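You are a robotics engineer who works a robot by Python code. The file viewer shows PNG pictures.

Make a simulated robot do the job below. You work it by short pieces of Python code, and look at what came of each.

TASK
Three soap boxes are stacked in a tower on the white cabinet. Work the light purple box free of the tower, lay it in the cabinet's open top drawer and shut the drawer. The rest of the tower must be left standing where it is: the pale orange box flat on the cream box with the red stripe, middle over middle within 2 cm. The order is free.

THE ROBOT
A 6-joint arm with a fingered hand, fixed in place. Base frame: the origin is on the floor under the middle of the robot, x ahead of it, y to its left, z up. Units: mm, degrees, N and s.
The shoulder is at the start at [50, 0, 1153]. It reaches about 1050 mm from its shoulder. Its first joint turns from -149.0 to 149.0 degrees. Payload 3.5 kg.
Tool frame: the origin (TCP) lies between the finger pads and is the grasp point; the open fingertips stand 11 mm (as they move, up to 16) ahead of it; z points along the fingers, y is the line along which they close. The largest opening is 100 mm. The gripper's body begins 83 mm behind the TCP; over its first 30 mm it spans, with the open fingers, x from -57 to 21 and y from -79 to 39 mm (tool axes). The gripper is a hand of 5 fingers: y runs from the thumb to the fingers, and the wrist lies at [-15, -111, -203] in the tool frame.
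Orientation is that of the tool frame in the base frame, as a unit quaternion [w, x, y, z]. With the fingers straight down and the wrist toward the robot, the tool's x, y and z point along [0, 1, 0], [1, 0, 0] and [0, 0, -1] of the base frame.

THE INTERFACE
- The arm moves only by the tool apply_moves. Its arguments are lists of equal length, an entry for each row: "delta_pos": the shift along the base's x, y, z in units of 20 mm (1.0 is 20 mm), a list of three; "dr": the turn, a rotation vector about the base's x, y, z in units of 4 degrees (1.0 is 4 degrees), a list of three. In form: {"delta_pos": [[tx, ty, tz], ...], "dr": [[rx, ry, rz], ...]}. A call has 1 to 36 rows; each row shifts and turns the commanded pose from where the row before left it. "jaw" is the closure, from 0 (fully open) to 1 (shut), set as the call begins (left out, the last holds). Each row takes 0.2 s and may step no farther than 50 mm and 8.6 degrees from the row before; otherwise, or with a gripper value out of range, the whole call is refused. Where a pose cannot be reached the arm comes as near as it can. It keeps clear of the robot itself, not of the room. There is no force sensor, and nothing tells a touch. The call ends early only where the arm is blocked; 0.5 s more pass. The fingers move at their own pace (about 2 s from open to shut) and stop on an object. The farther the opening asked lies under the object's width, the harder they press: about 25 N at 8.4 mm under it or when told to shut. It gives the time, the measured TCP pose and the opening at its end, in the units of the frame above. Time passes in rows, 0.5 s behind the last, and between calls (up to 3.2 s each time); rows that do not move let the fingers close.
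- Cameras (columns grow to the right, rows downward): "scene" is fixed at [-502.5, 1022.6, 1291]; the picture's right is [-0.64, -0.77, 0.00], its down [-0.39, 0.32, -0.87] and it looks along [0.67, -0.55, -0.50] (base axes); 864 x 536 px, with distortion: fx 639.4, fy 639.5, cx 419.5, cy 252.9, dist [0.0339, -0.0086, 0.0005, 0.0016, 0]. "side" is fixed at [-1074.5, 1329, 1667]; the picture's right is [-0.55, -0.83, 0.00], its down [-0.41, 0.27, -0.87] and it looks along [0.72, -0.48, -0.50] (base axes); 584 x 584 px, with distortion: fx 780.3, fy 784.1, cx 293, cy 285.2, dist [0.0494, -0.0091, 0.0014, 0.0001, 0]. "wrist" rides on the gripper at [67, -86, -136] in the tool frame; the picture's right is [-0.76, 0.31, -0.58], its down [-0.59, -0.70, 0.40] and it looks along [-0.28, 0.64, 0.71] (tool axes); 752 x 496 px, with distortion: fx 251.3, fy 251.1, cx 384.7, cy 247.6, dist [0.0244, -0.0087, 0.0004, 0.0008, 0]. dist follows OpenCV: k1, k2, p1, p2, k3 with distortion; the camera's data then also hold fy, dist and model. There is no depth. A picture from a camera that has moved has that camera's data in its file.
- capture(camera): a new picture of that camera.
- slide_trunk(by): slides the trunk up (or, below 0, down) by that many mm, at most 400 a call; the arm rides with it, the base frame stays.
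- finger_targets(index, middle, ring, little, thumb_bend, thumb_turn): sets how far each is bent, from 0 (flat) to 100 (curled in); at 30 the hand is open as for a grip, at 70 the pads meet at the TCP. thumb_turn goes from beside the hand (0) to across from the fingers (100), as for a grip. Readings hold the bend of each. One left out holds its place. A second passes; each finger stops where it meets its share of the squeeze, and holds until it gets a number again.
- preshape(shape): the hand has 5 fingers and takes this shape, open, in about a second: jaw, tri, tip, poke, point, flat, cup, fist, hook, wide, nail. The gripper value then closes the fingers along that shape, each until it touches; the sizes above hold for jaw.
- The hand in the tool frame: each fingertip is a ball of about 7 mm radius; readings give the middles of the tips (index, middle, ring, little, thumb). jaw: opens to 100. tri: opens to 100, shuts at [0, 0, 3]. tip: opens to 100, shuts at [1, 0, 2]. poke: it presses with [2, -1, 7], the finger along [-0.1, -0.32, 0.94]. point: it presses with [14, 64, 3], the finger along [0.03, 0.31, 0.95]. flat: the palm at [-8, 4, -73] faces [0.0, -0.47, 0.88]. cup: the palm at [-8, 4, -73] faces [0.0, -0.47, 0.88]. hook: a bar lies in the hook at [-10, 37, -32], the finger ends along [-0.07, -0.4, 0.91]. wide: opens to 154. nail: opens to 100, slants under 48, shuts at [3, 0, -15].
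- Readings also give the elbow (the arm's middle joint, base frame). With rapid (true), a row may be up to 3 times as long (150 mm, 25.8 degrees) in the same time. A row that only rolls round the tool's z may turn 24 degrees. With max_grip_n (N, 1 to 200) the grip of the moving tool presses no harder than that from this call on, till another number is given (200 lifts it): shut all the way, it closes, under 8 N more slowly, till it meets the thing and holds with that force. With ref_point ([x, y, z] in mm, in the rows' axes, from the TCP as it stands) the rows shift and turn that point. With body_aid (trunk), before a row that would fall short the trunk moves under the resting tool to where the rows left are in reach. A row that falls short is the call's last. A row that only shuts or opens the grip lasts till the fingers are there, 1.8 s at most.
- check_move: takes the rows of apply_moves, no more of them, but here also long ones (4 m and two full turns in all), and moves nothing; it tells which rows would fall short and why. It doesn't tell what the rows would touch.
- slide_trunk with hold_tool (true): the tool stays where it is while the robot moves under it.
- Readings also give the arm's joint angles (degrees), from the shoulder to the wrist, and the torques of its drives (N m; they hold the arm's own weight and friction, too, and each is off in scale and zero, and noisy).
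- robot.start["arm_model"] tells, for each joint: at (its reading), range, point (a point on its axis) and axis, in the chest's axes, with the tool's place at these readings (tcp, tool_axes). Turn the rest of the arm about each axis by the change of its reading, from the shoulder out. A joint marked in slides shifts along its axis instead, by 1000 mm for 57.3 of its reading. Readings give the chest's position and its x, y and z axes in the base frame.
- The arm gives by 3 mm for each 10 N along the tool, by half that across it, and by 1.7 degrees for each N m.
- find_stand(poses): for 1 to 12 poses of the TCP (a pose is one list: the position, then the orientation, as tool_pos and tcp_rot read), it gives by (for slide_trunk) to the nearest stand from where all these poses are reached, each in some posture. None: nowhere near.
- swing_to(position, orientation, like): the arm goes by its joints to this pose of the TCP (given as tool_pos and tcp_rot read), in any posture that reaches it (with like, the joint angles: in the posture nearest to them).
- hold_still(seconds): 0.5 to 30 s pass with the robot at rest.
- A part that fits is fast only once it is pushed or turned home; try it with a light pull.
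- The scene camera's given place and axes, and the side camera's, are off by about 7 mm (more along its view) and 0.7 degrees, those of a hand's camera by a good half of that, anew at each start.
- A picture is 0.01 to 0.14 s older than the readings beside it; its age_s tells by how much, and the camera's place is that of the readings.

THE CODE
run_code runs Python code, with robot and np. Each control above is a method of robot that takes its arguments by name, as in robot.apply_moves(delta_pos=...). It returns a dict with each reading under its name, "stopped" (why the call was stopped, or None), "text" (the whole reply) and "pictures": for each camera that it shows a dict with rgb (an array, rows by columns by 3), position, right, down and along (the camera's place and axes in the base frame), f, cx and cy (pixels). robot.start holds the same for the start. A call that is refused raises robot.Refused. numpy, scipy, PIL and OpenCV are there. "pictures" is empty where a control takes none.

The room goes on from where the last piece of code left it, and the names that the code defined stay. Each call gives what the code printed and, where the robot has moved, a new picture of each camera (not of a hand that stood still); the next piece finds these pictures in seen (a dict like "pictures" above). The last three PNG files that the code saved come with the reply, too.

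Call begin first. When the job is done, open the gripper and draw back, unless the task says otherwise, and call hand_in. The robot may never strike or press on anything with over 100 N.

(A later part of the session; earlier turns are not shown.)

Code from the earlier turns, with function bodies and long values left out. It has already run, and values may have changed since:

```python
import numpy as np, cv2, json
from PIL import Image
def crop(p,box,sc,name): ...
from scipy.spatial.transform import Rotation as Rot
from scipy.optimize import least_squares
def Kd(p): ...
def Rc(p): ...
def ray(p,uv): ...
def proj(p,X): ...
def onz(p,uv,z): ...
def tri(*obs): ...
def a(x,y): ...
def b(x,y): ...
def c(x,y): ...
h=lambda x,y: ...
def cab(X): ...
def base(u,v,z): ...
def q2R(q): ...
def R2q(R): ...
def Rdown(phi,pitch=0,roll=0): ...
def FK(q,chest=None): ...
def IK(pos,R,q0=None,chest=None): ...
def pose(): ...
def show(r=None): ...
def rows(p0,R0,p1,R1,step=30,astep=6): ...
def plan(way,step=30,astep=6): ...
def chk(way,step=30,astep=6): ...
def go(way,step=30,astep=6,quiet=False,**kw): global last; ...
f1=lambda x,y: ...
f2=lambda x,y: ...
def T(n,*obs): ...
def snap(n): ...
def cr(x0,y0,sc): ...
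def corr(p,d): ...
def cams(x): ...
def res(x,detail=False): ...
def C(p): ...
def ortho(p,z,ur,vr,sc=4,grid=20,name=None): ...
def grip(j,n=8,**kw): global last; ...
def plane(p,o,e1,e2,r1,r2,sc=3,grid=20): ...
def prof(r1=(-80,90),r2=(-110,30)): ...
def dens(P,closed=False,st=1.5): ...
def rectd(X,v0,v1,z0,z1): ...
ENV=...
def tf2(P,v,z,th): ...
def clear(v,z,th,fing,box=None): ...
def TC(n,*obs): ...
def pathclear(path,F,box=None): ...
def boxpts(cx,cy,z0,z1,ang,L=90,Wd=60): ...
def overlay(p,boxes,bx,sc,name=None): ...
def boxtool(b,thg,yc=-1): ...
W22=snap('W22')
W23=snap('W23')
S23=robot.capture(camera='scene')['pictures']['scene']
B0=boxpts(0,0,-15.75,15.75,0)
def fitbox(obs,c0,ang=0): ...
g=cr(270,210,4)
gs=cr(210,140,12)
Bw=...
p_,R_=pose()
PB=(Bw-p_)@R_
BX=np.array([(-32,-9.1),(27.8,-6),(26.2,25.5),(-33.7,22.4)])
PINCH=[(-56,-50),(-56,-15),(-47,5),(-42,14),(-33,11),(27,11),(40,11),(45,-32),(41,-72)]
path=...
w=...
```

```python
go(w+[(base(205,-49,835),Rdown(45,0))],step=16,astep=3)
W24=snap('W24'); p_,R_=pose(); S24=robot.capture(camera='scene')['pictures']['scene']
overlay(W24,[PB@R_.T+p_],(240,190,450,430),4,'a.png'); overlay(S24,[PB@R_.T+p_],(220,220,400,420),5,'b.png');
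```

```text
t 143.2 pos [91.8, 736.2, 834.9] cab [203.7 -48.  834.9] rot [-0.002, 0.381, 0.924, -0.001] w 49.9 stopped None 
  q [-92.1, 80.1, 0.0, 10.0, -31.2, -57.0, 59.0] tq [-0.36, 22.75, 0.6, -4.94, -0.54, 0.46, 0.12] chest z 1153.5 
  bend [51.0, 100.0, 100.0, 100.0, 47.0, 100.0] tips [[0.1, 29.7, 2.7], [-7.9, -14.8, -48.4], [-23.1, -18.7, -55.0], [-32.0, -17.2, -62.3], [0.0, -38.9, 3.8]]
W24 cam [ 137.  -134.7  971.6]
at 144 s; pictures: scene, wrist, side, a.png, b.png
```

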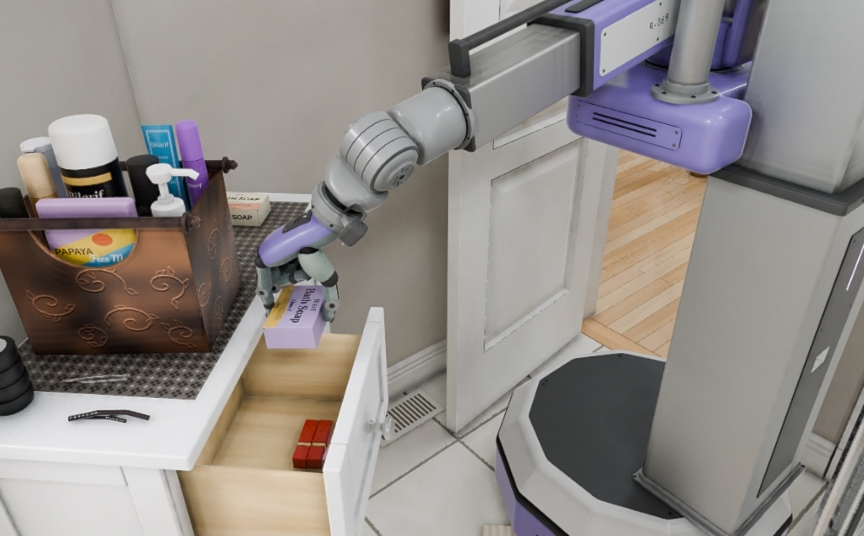

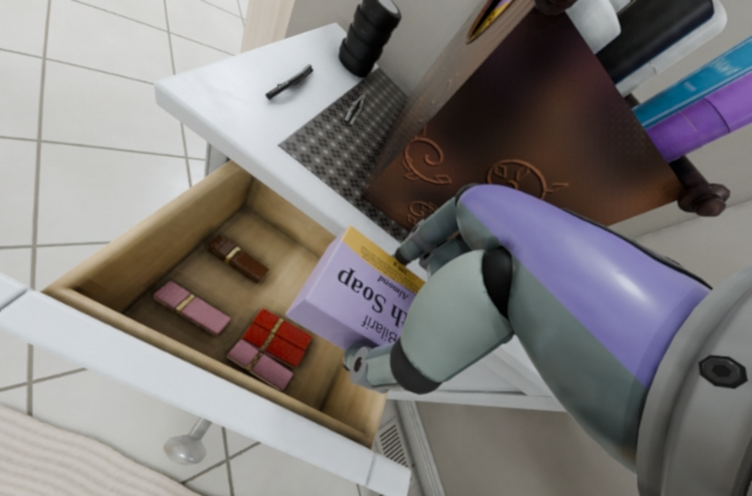

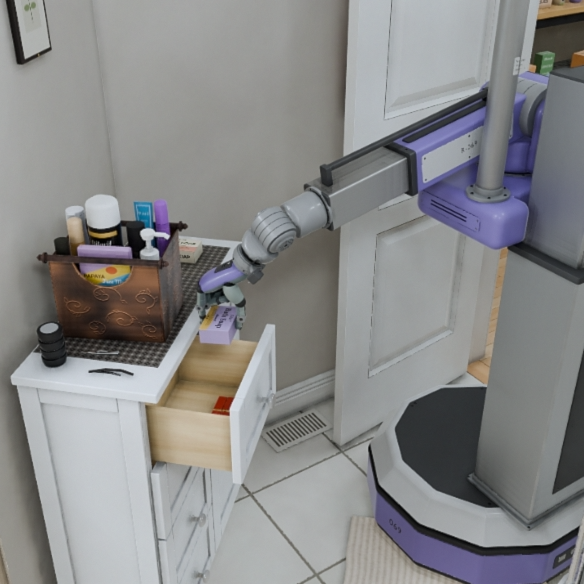

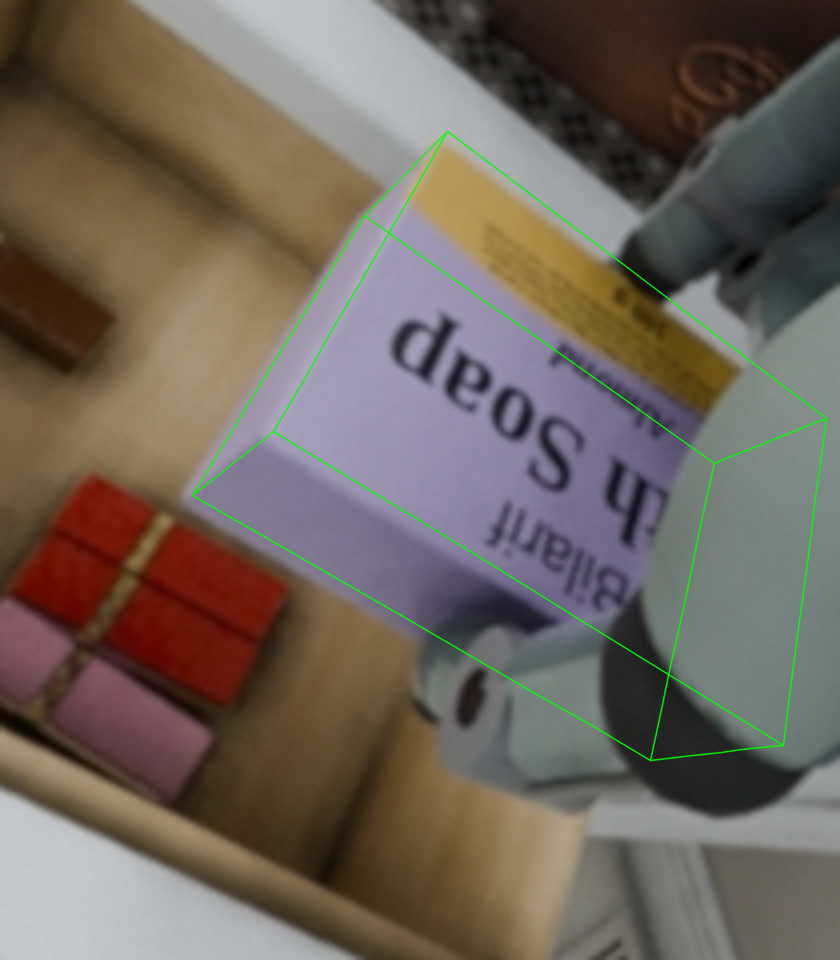

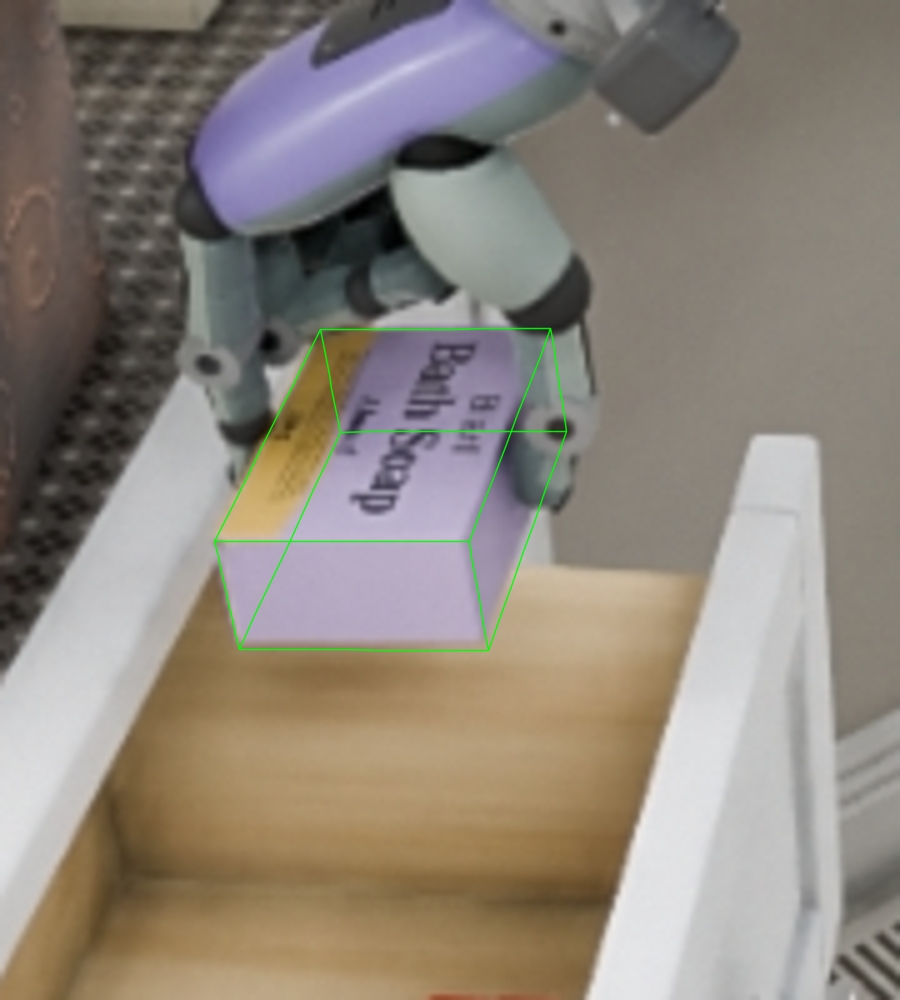

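```python
def dpath(pp,u=205): return [(base(u,v,z),Rdown(45,t)) for v,z,t in pp]
chk(dpath(path[2:]),step=12)
go(dpath([(-48,720,0),(-46,692,0),(-35,677,0)]),step=8)
S25=robot.capture(camera='scene')['pictures']['scene']; p_,R_=pose()
overlay(S25,[PB@R_.T+p_],(200,290,400,490),5,'b.png');
```

```text
24 rows: every row is in reach
fingertips at the last pose, as now bent (base frame): [[166.0, 808.0, 635.0], [138.0, 769.0, 686.0], [145.0, 755.0, 692.0], [153.0, 750.0, 699.0], [116.0, 758.0, 632.0]]
t 148.5 pos [102.8, 743.8, 678.0] cab [206.  -34.9 678. ] rot [0.002, 0.382, 0.924, -0.003] w 49.9 stopped None 
  q [-91.3, 67.5, 0.0, 13.0, -36.8, -46.5, 66.9] tq [0.68, 23.38, 0.48, -10.36, -0.57, 0.44, 0.15] chest z 1153.5 
  bend [51.0, 100.0, 100.0, 100.0, 47.0, 100.0] tips [[0.1, 29.7, 2.7], [-7.9, -14.8, -48.4], [-23.1, -18.7, -55.0], [-32.0, -17.2, -62.3], [0.0, -38.9, 3.8]]
at 149 s; pictures: scene, wrist, side, b.png
```

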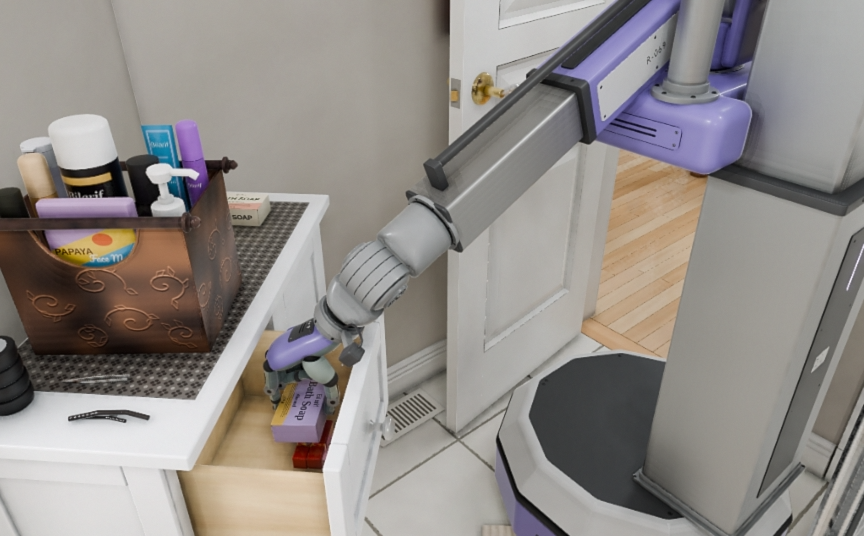

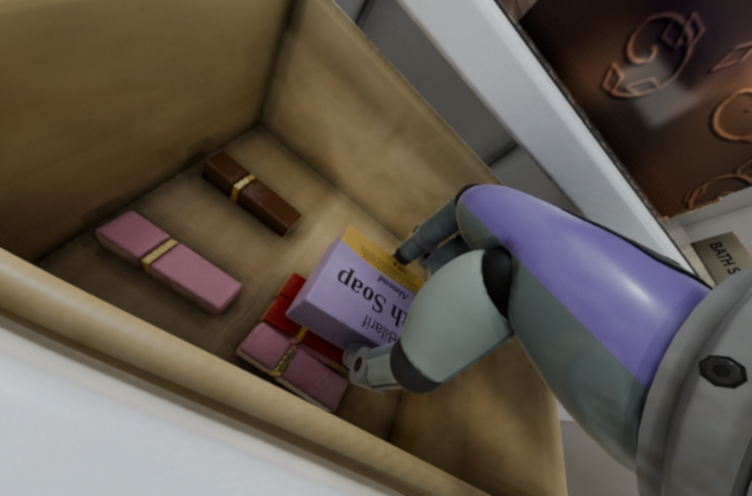

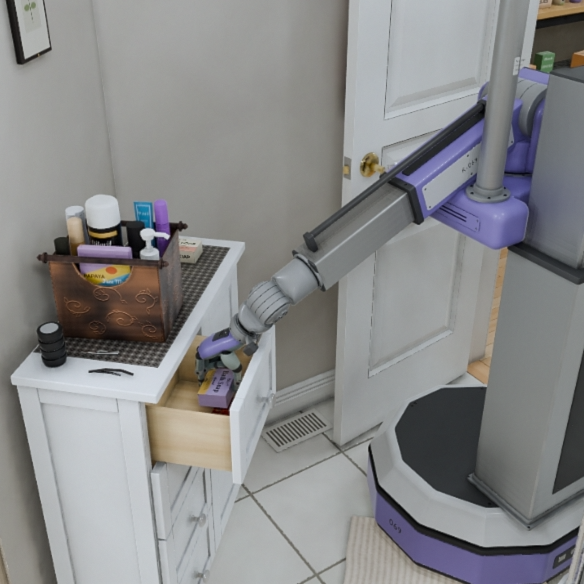

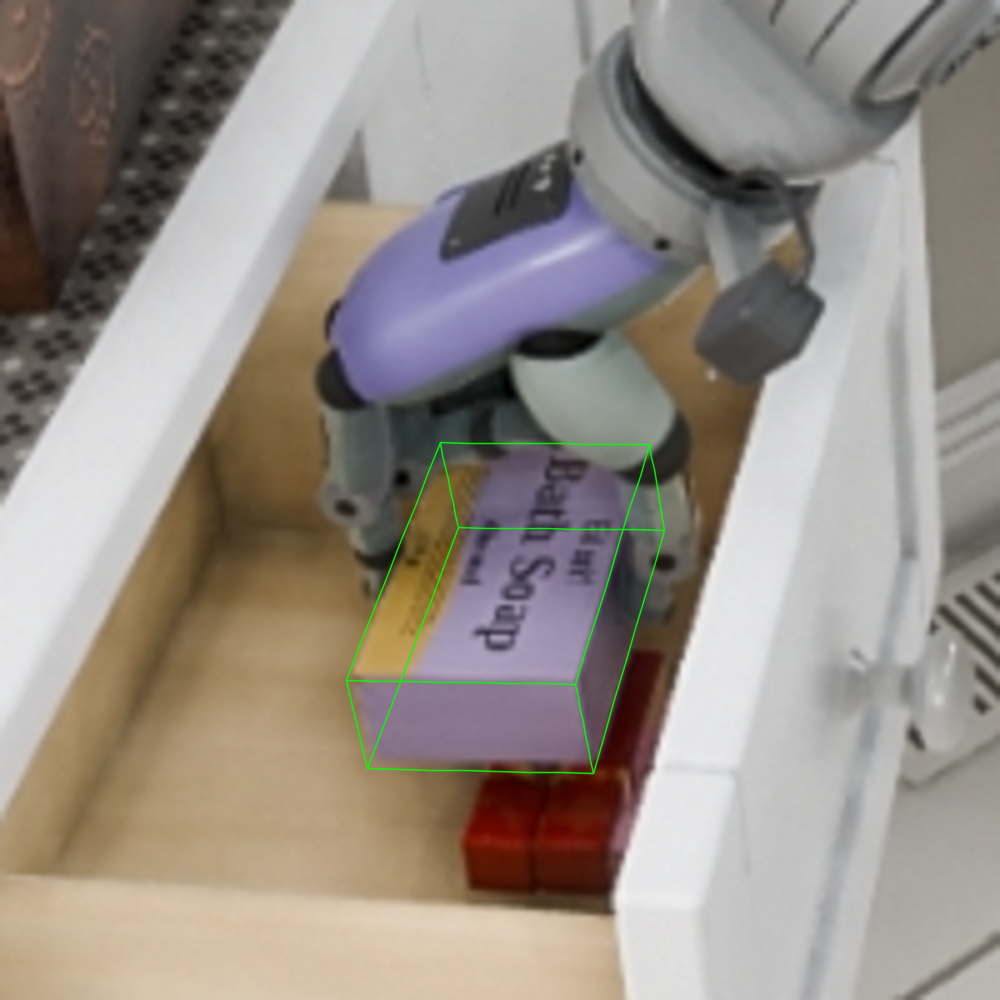

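```python
go(dpath([(-15,667,2),(5,662,5),(14,657,5),(23,648,4),(24.5,641,3)]),step=5)
S25=robot.capture(camera='scene')['pictures']['scene']; p_,R_=pose()
overlay(S25,[PB@R_.T+p_],(180,300,380,500),5,'b.png');
W25=snap('W25'); ortho(W25,632.5,(100,300),(-120,90),name='a.png');
print([cab(x) for x in (PB@R_.T+p_)[:4]])
```

```text
t 153.2 pos [143.6, 786.7, 641.1] cab [204.1  24.3 641.1] rot [0.01, 0.381, 0.924, 0.027] w 49.9 stopped None 
  q [-88.4, 65.4, 0.0, 15.8, -41.5, -41.6, 69.2] tq [0.32, 25.29, 0.15, -11.16, -0.27, 0.32, 0.18] chest z 1153.5 
  bend [51.0, 100.0, 100.0, 100.0, 47.0, 100.0] tips [[0.1, 29.7, 2.7], [-7.9, -14.8, -48.4], [-23.1, -18.7, -55.0], [-32.0, -17.2, -62.3], [0.0, -38.9, 3.8]]
W25 cam [139.7 -69.8 770.9]
[array([159.9,  -9. , 616.9]), array([249.9,  -7.1, 616.8]), array([248.6,  52.9, 617.2]), array([158.7,  50.9, 617.2])]
at 154 s; pictures: scene, wrist, side, b.png, a.png
```

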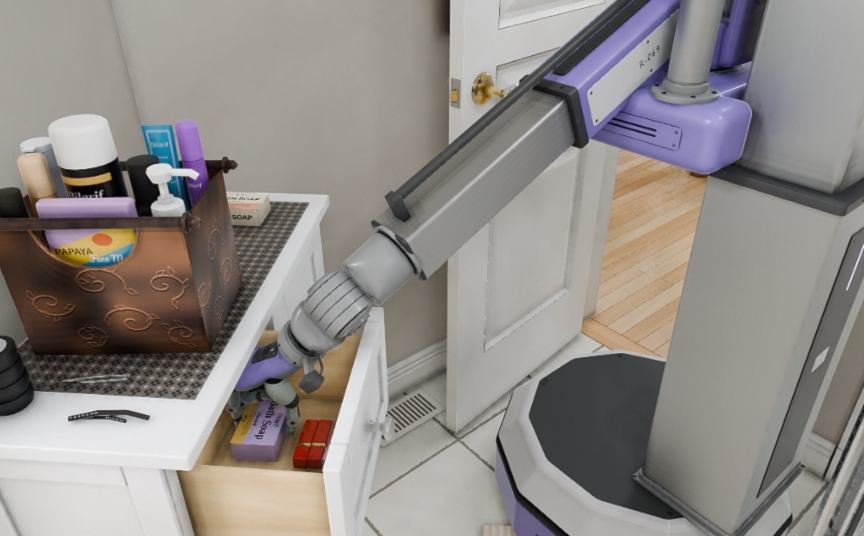

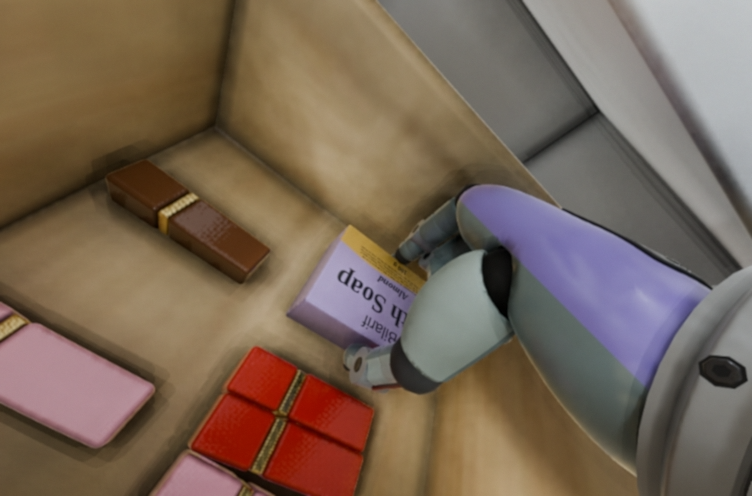

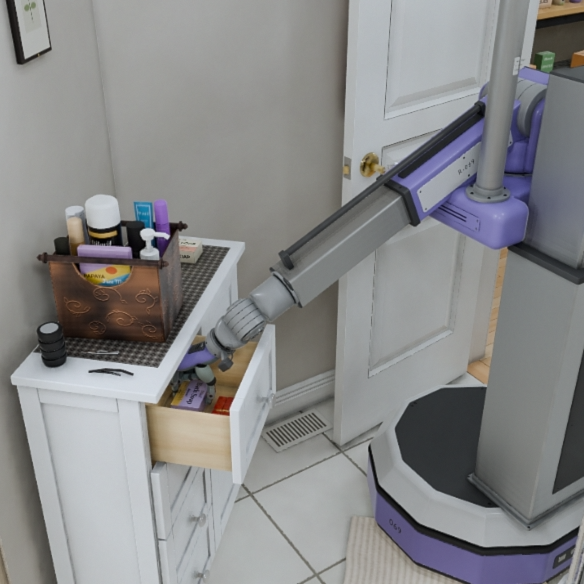

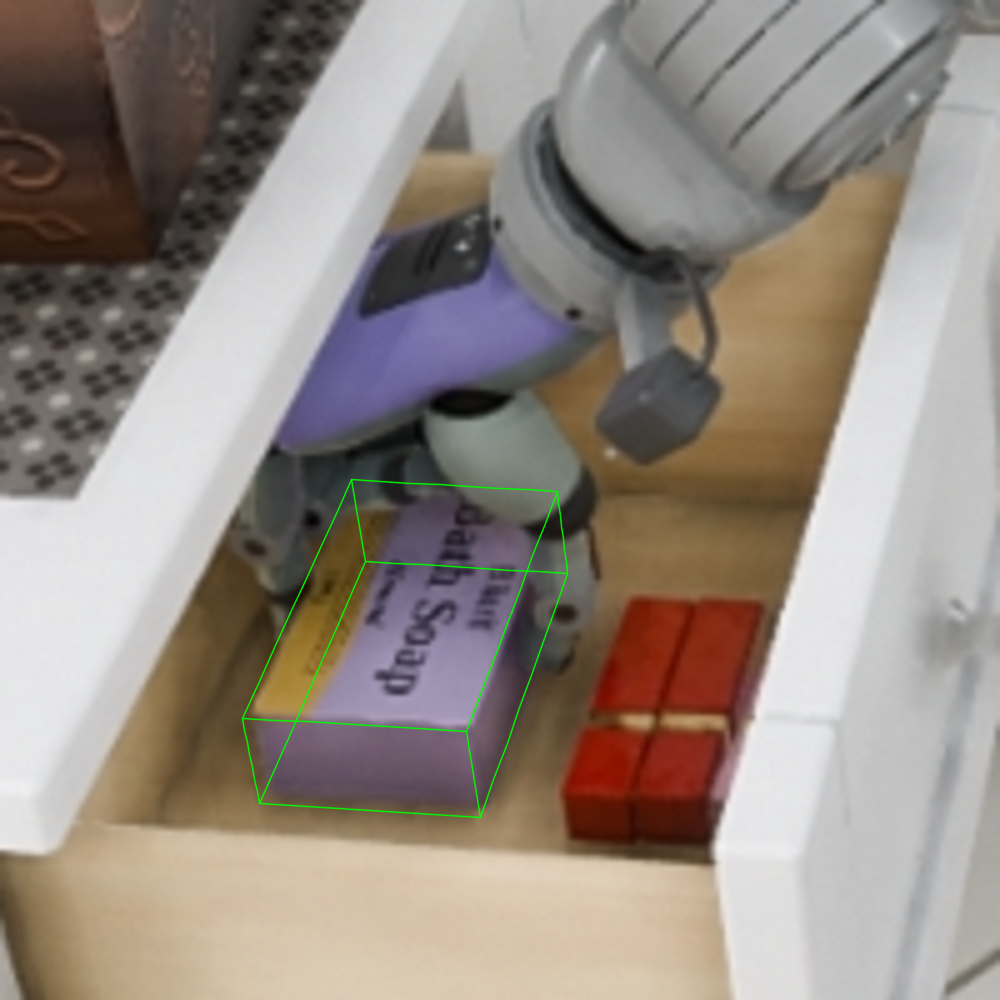

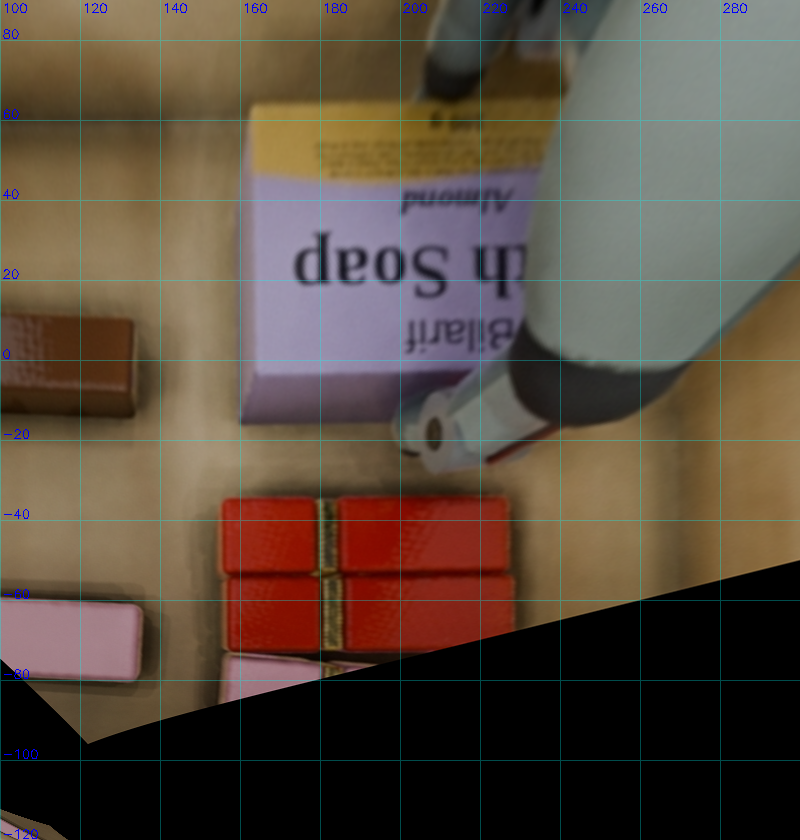

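```python
go(dpath([(24,636.5,3)]),step=2)
OPEN=[(-58,-50),(-59,-15),(-51,5),(-46,14),(-37,11),(-35,0),(-30,-22),(33,-22),(33,4),(37,11),(50,11),(51,-32),(41,-72)]
ENV['box']=(-9,53,600,645)
pathclear([(24,636.5,3),(24,648,8),(22,656,11),(10,662,9),(-15,669,3),(-35,677,0),(-46,692,0),(-47,720,0)],OPEN)
```

```text
t 154.4 pos [143.8, 786.9, 637.1] cab [204.1  24.6 637.1] rot [0.011, 0.385, 0.922, 0.025] w 49.9 stopped None 
  q [-88.5, 65.2, 0.0, 15.9, -41.8, -41.9, 70.0] tq [1.04, 22.08, 1.05, -11.16, -0.38, 0.28, 0.09] chest z 1153.6 
  bend [51.0, 100.0, 100.0, 100.0, 47.0, 100.0] tips [[0.1, 29.7, 2.7], [-7.9, -14.8, -48.4], [-23.1, -18.7, -55.0], [-32.0, -17.2, -62.3], [0.0, -38.9, 3.8]]
(24, 648, 8) {'top': 17, 'front': 9, 'fwall': 34, 'bwall': 2, 'floor': 7, 'lips': 6, 'basket': 47, 'box': 0}
(22, 656, 11) {'top': 13, 'front': 4, 'fwall': 31, 'bwall': 2, 'floor': 15, 'lips': 10, 'basket': 43, 'box': 2}
(10, 662, 9) {'top': 10, 'front': 4, 'fwall': 31, 'bwall': 4, 'floor': 20, 'lips': 8, 'basket': 42, 'box': 3}
(-15, 669, 3) {'top': 10, 'front': 9, 'fwall': 33, 'bwall': 16, 'floor': 28, 'lips': 8, 'basket': 42, 'box': 12}
(-35, 677, 0) {'top': 12, 'front': 16, 'fwall': 17, 'bwall': 41, 'floor': 40, 'lips': 20, 'basket': 45, 'box': 15}
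(-46, 692, 0) {'top': 14, 'front': 15, 'fwall': 6, 'bwall': 61, 'floor': 50, 'lips': 30, 'basket': 49, 'box': 21}
(-47, 720, 0) {'top': 9, 'front': 14, 'fwall': 5, 'bwall': 72, 'floor': 65, 'lips': 45, 'basket': 41, 'box': 36}
at 154 s; pictures: scene, wrist, side
```

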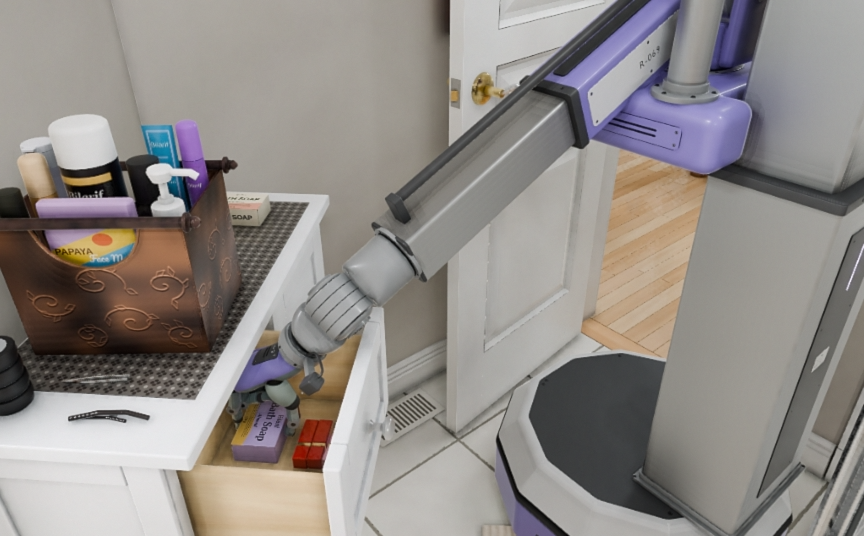

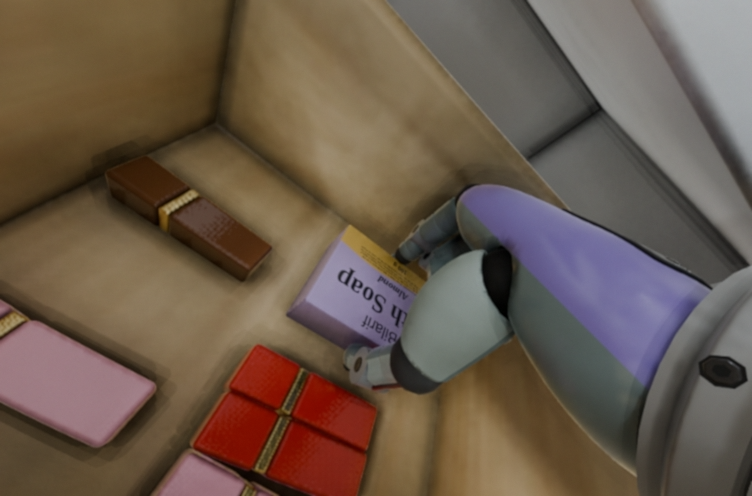

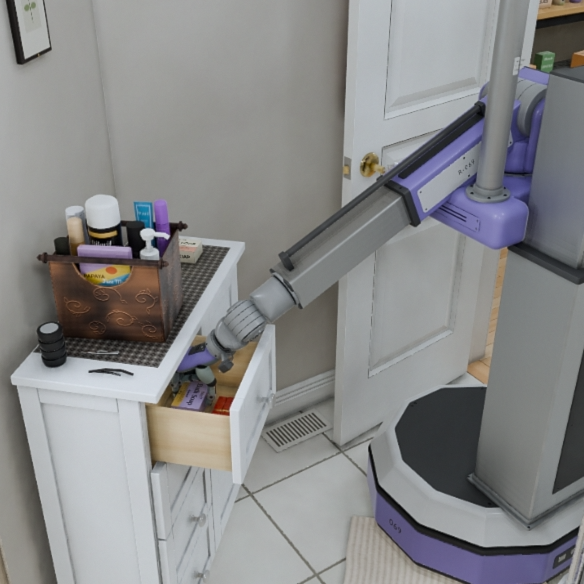

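```python
grip(0.34,n=8)
go(dpath([(23,648,7),(21,657,9)]),step=4,astep=2)
S25=robot.capture(camera='scene')['pictures']['scene']
crop(S25,(180,300,380,500),5,'b.png')
```

```text
t 157.1 pos [142.8, 784.5, 634.4] cab [205.1  22.2 634.4] rot [0.011, 0.385, 0.922, 0.025] w 60.5 stopped None 
  q [-88.5, 65.0, 0.0, 15.9, -42.0, -41.8, 70.2] tq [0.16, 23.75, 0.38, -10.88, -0.43, 0.37, 0.17] chest z 1153.5 
  bend [44.0, 91.0, 94.0, 96.0, 42.0, 100.0] tips [[-0.5, 40.6, 2.9], [-10.0, -12.5, -31.7], [-22.9, -16.5, -41.5], [-33.4, -15.7, -48.2], [0.2, -41.1, 2.5]]
t 158.9 pos [142.5, 785.1, 657.9] cab [204.5  22.4 657.9] rot [0.027, 0.38, 0.922, 0.071] w 60.3 stopped None 
  q [-89.6, 65.3, 0.0, 14.9, -50.0, -40.5, 76.6] tq [-0.04, 22.8, 0.62, -9.85, -0.42, 0.22, 0.16] chest z 1153.5 
  bend [44.0, 91.0, 94.0, 96.0, 42.0, 100.0] tips [[-0.5, 40.6, 2.9], [-10.0, -12.5, -31.7], [-22.9, -16.5, -41.5], [-33.4, -15.7, -48.2], [0.2, -41.1, 2.5]]
at 159 s; pictures: scene, wrist, side, b.png
```

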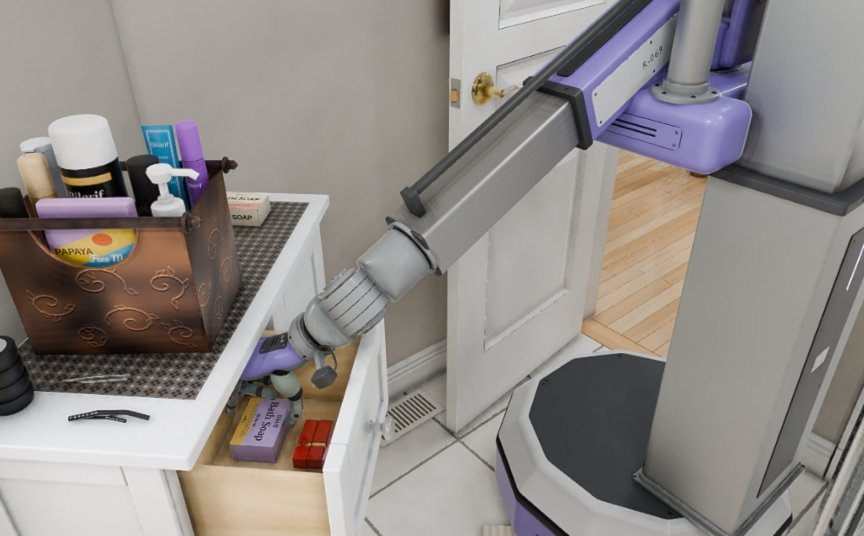

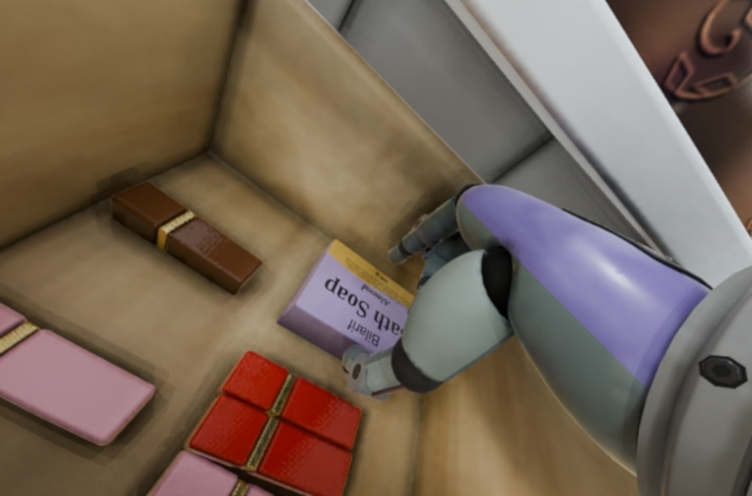

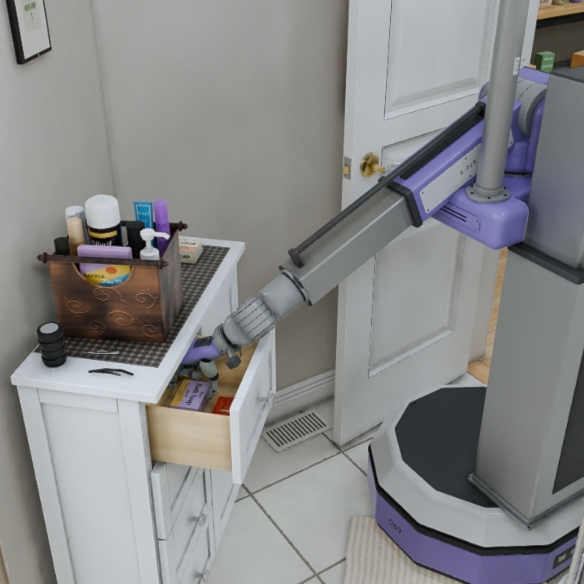

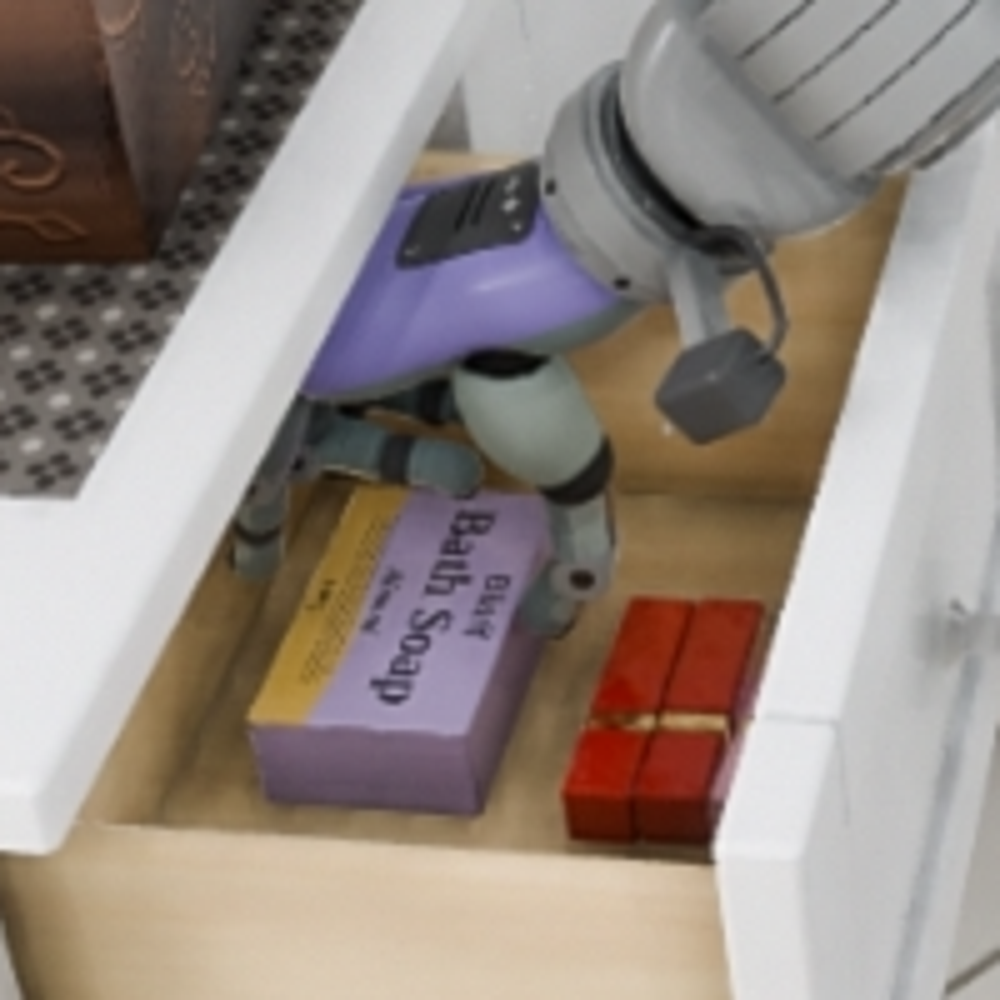

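```python
go(dpath([(10,662,8),(-15,669,3),(-35,677,0)]),step=5,astep=2)
grip(0.5,n=5)
go(dpath([(-47,692,0),(-49,720,0),(-52,830,0),(-90,900,-3)]),step=10)
W26=snap('W26'); ortho(W26,644,(20,320),(-150,110),3,name='a.png');
```

```text
t 162.2 pos [103.0, 744.2, 675.7] cab [205.9 -34.5 675.7] rot [0.004, 0.383, 0.924, 0.002] w 60.0 stopped None 
  q [-91.5, 67.4, 0.0, 13.0, -37.7, -46.4, 67.9] tq [0.72, 23.67, 0.9, -9.73, -0.38, 0.34, 0.09] chest z 1153.5 
  bend [44.0, 91.0, 94.0, 96.0, 42.0, 100.0] tips [[-0.5, 40.6, 2.9], [-10.0, -12.5, -31.7], [-22.9, -16.5, -41.5], [-33.4, -15.7, -48.2], [0.2, -41.1, 2.5]]
t 164.7 pos [103.0, 744.5, 676.0] cab [205.7 -34.2 676. ] rot [0.004, 0.383, 0.924, 0.002] w 51.5 stopped None 
  q [-91.5, 67.4, 0.0, 13.0, -37.6, -46.4, 67.9] tq [0.48, 22.41, 0.95, -9.85, -0.4, 0.32, 0.03] chest z 1153.5 
  bend [49.0, 91.0, 93.0, 96.0, 50.0, 100.0] tips [[0.9, 31.1, 3.4], [-9.1, -11.7, -33.0], [-24.2, -15.7, -40.1], [-33.4, -15.7, -48.2], [0.1, -32.5, 2.8]]
t 170.9 pos [62.0, 705.9, 902.1] cab [204.4 -90.5 902.1] rot [-0.011, 0.384, 0.923, -0.026] w 51.6 stopped None 
  q [-94.3, 86.4, 0.0, 8.3, -27.5, -65.5, 56.4] tq [1.14, 21.61, 0.66, -2.26, -0.4, 0.39, 0.1] chest z 1153.5 
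  bend [49.0, 91.0, 93.0, 96.0, 50.0, 100.0] tips [[0.9, 31.1, 3.4], [-9.1, -11.7, -33.0], [-24.2, -15.7, -40.1], [-33.4, -15.7, -48.2], [0.1, -32.5, 2.8]]
W26 cam [ 137.5 -170.4 1043.2]
at 171 s; pictures: scene, wrist, side, a.png
```

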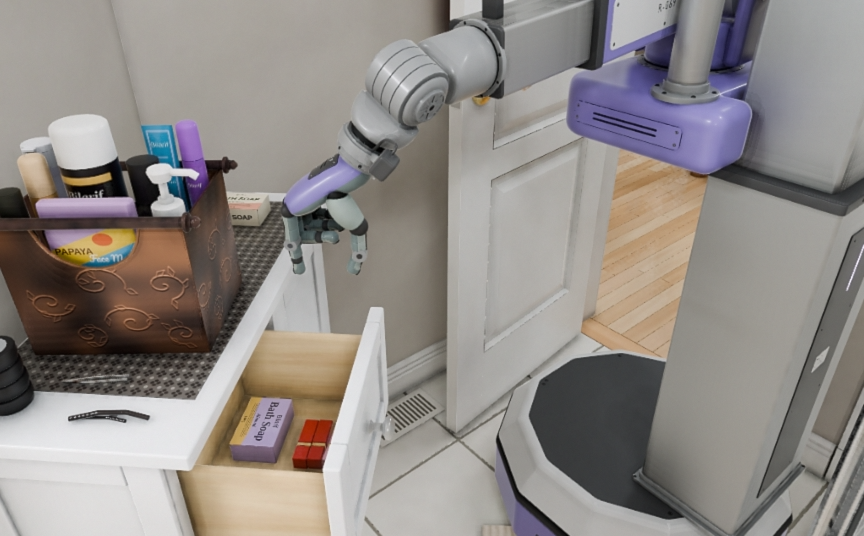

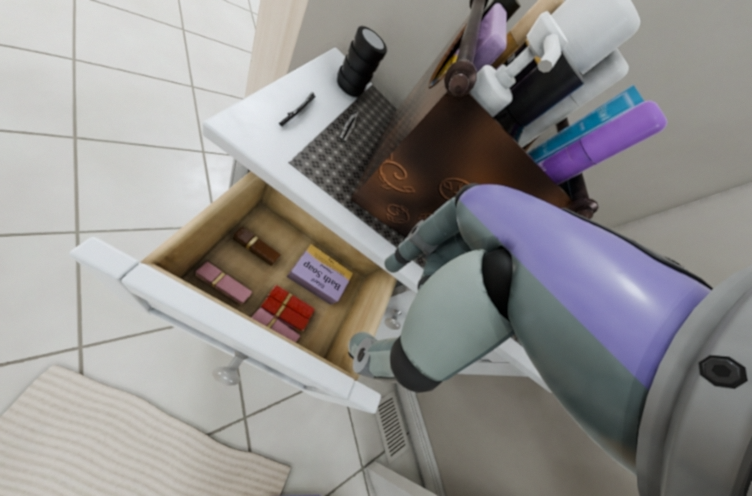

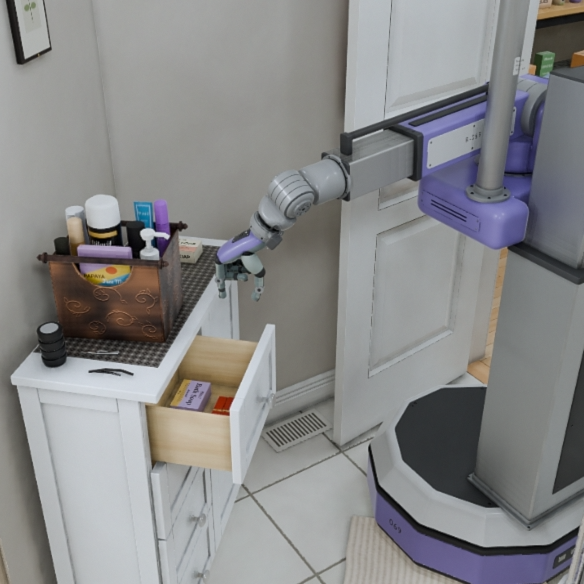

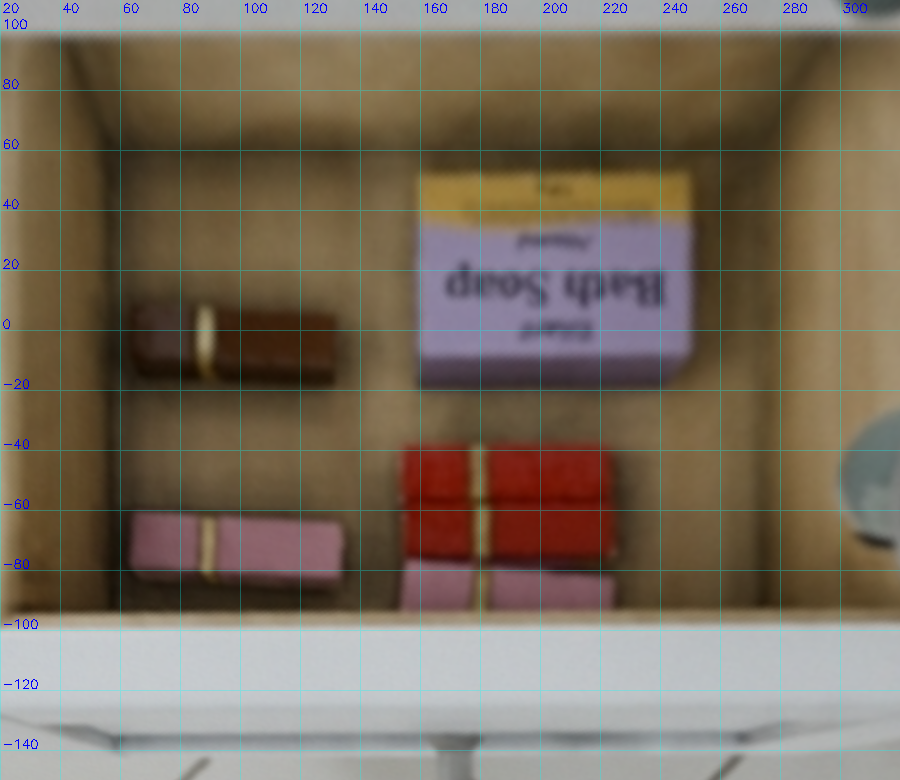

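```python
go([(base(215,-110,970),Rdown(48,-5))],quiet=True)
last=robot.preshape(shape='tri'); grip(0.17,n=5)
w=[((150,620,970),Rdown(55,-5)),((260,595,970),Rdown(60,-5)),((400,600,970),Rdown(75,-3)),((470,690,945),Rdown(90,0))]
chk(w); go(w)
W27=snap('W27')
overlay(W27,[boxpts(399.5,764.5,800.5,832,0),boxpts(441.3,650.8,800.5,832,45)],(180,170,450,430),4,'a.png');
```

```text
t 179.3 pos [54.9, 684.2, 968.9] cab [ 214.8 -110.8  968.9] rot [-0.018, 0.356, 0.933, -0.039] w 77.9 stopped None 
  q [-94.2, 92.8, 0.0, 7.1, -23.6, -70.6, 49.6] tq [0.21, 20.85, 0.67, 0.39, -0.34, 0.47, 0.13] chest z 1153.5 
  bend [38.0, 36.0, 93.0, 96.0, 37.0, 98.0] tips [[8.1, 48.2, 2.4], [-8.2, 49.0, 4.4], [-24.2, -15.7, -40.1], [-33.4, -15.7, -48.2], [0.1, -48.8, 3.0]]
17 rows: every row is in reach
fingertips at the last pose, as now bent (base frame): [[463.0, 738.0, 944.0], [480.0, 739.0, 942.0], [494.0, 674.0, 986.0], [503.0, 674.0, 995.0], [470.0, 641.0, 943.0]]
t 183.9 pos [470.8, 692.2, 947.7] cab [501.1 191.  947.7] rot [0.0, 0.002, 1.0, -0.002] w 77.9 stopped None 
  q [-53.0, 89.9, 0.0, 13.9, 24.1, -61.2, -43.1] tq [0.52, 25.24, 0.88, -0.41, 0.29, 0.47, 0.06] chest z 1153.3 
  bend [38.0, 36.0, 93.0, 96.0, 37.0, 98.0] tips [[8.1, 48.2, 2.4], [-8.2, 49.0, 4.4], [-24.2, -15.7, -40.1], [-33.4, -15.7, -48.2], [0.1, -48.8, 3.0]]
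W27 cam [ 514.9   82.4 1082.1]
at 184 s; pictures: scene, wrist, side, a.png
```

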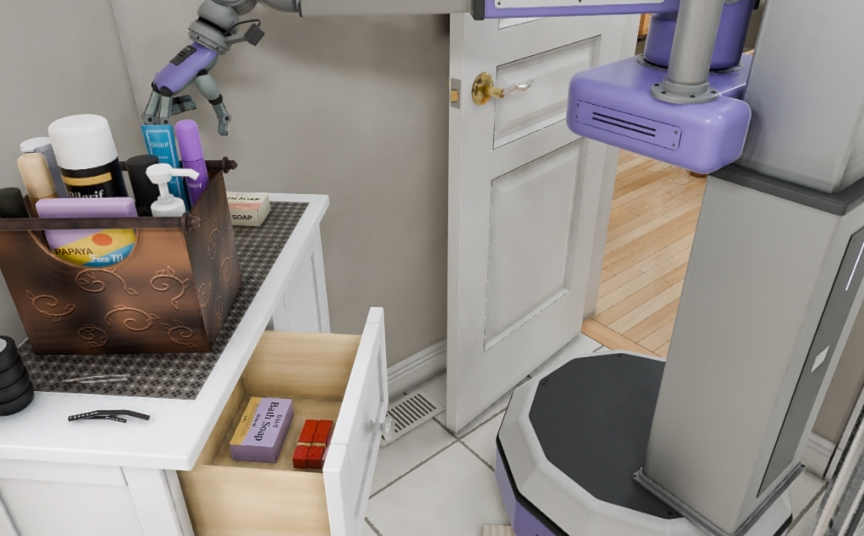

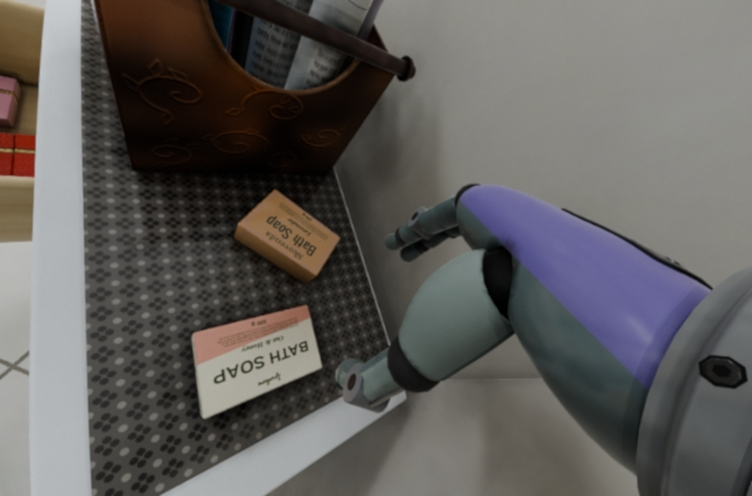

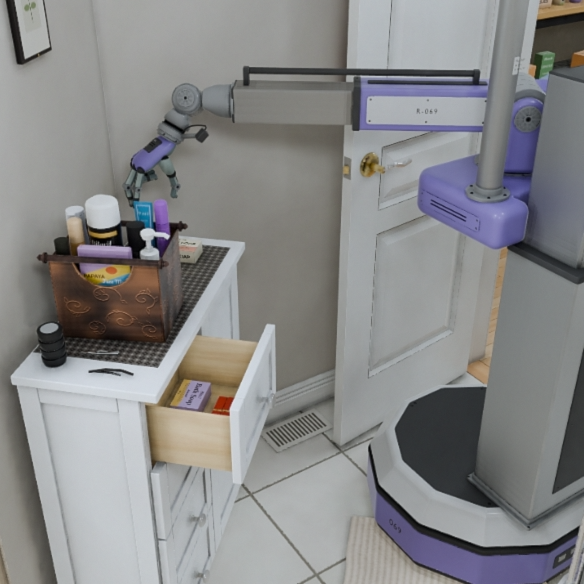

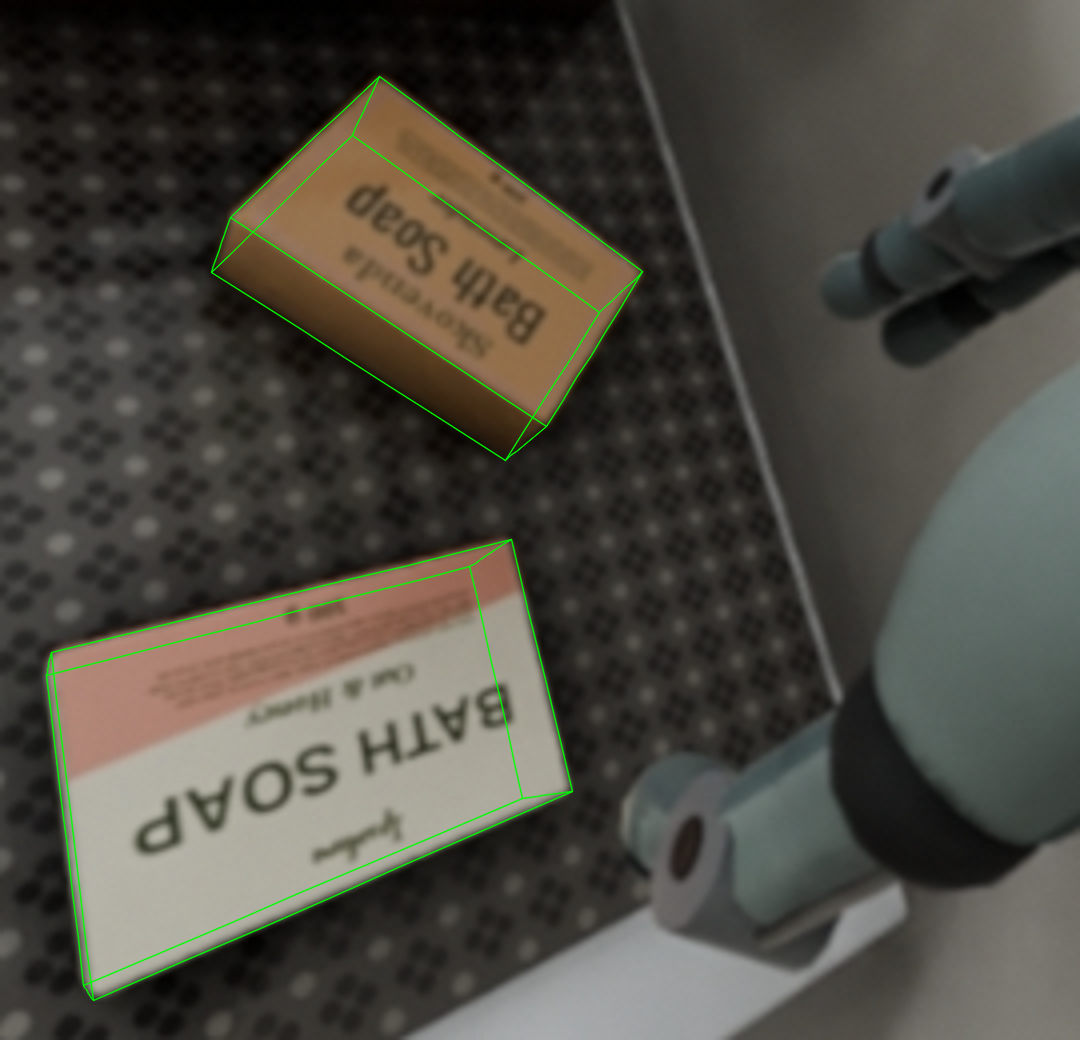

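```python
go([((399.5,765.3,900),Rdown(90))],step=15,quiet=True)
go([((399.5,765.3,850),Rdown(90))],step=10,quiet=True)
go([((399.5,765.3,824),Rdown(90))],step=5)
grip(1.0,n=12,max_grip_n=10)
pg,Rg=pose()
go([((399.5,765.3,885),Rdown(90))],step=6)
W28=snap('W28'); p_,R_=pose(); OB=(boxpts(399.5,764.5,800.5,832,0)-pg)@Rg
overlay(W28,[OB@R_.T+p_],(240,190,450,430),4,'a.png'); print(OB.mean(0))
```

```text
t 189.4 pos [400.5, 764.9, 824.5] cab [400.  191.9 824.5] rot [0.001, -0.003, 1.0, 0.001] w 77.9 stopped None 
  q [-60.6, 80.5, 0.0, 15.9, 23.2, -49.4, -40.0] tq [0.16, 25.73, 0.13, -4.81, 0.29, 0.58, 0.15] chest z 1153.3 
  bend [38.0, 36.0, 93.0, 96.0, 37.0, 98.0] tips [[8.1, 48.2, 2.4], [-8.2, 49.0, 4.4], [-24.2, -15.7, -40.1], [-33.4, -15.7, -48.2], [0.1, -48.8, 3.0]]
t 193.1 pos [401.5, 765.1, 823.8] cab [400.6 192.8 823.8] rot [0.001, -0.003, 1.0, 0.001] w 56.4 stopped None 
  q [-60.7, 80.6, 0.0, 15.9, 23.1, -49.4, -39.9] tq [0.84, 26.13, 1.24, -4.14, 0.32, 0.6, 0.11] chest z 1153.3 
  bend [47.0, 48.0, 100.0, 100.0, 48.0, 100.0] tips [[7.5, 36.8, 4.2], [-9.5, 33.7, 3.4], [-22.0, -20.6, -55.4], [-32.5, -17.3, -62.5], [-0.6, -36.1, 3.3]]
t 195.7 pos [397.9, 765.7, 885.5] cab [397.6 190.6 885.5] rot [0.0, 0.001, 1.0, 0.001] w 56.4 stopped None 
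  q [-60.9, 85.2, 0.0, 15.4, 21.3, -53.5, -36.8] tq [0.22, 27.49, 0.02, -2.73, 0.35, 0.58, 0.22] chest z 1153.3 
  bend [47.0, 48.0, 100.0, 100.0, 48.0, 100.0] tips [[7.5, 36.8, 4.2], [-9.5, 33.7, 3.4], [-22.0, -20.6, -55.4], [-32.5, -17.3, -62.5], [-0.6, -36.1, 3.3]]
W28 cam [ 411.4   82.8 1021.1]
[ 2.  -0.6  7.5]
at 196 s; pictures: scene, wrist, side, a.png
```

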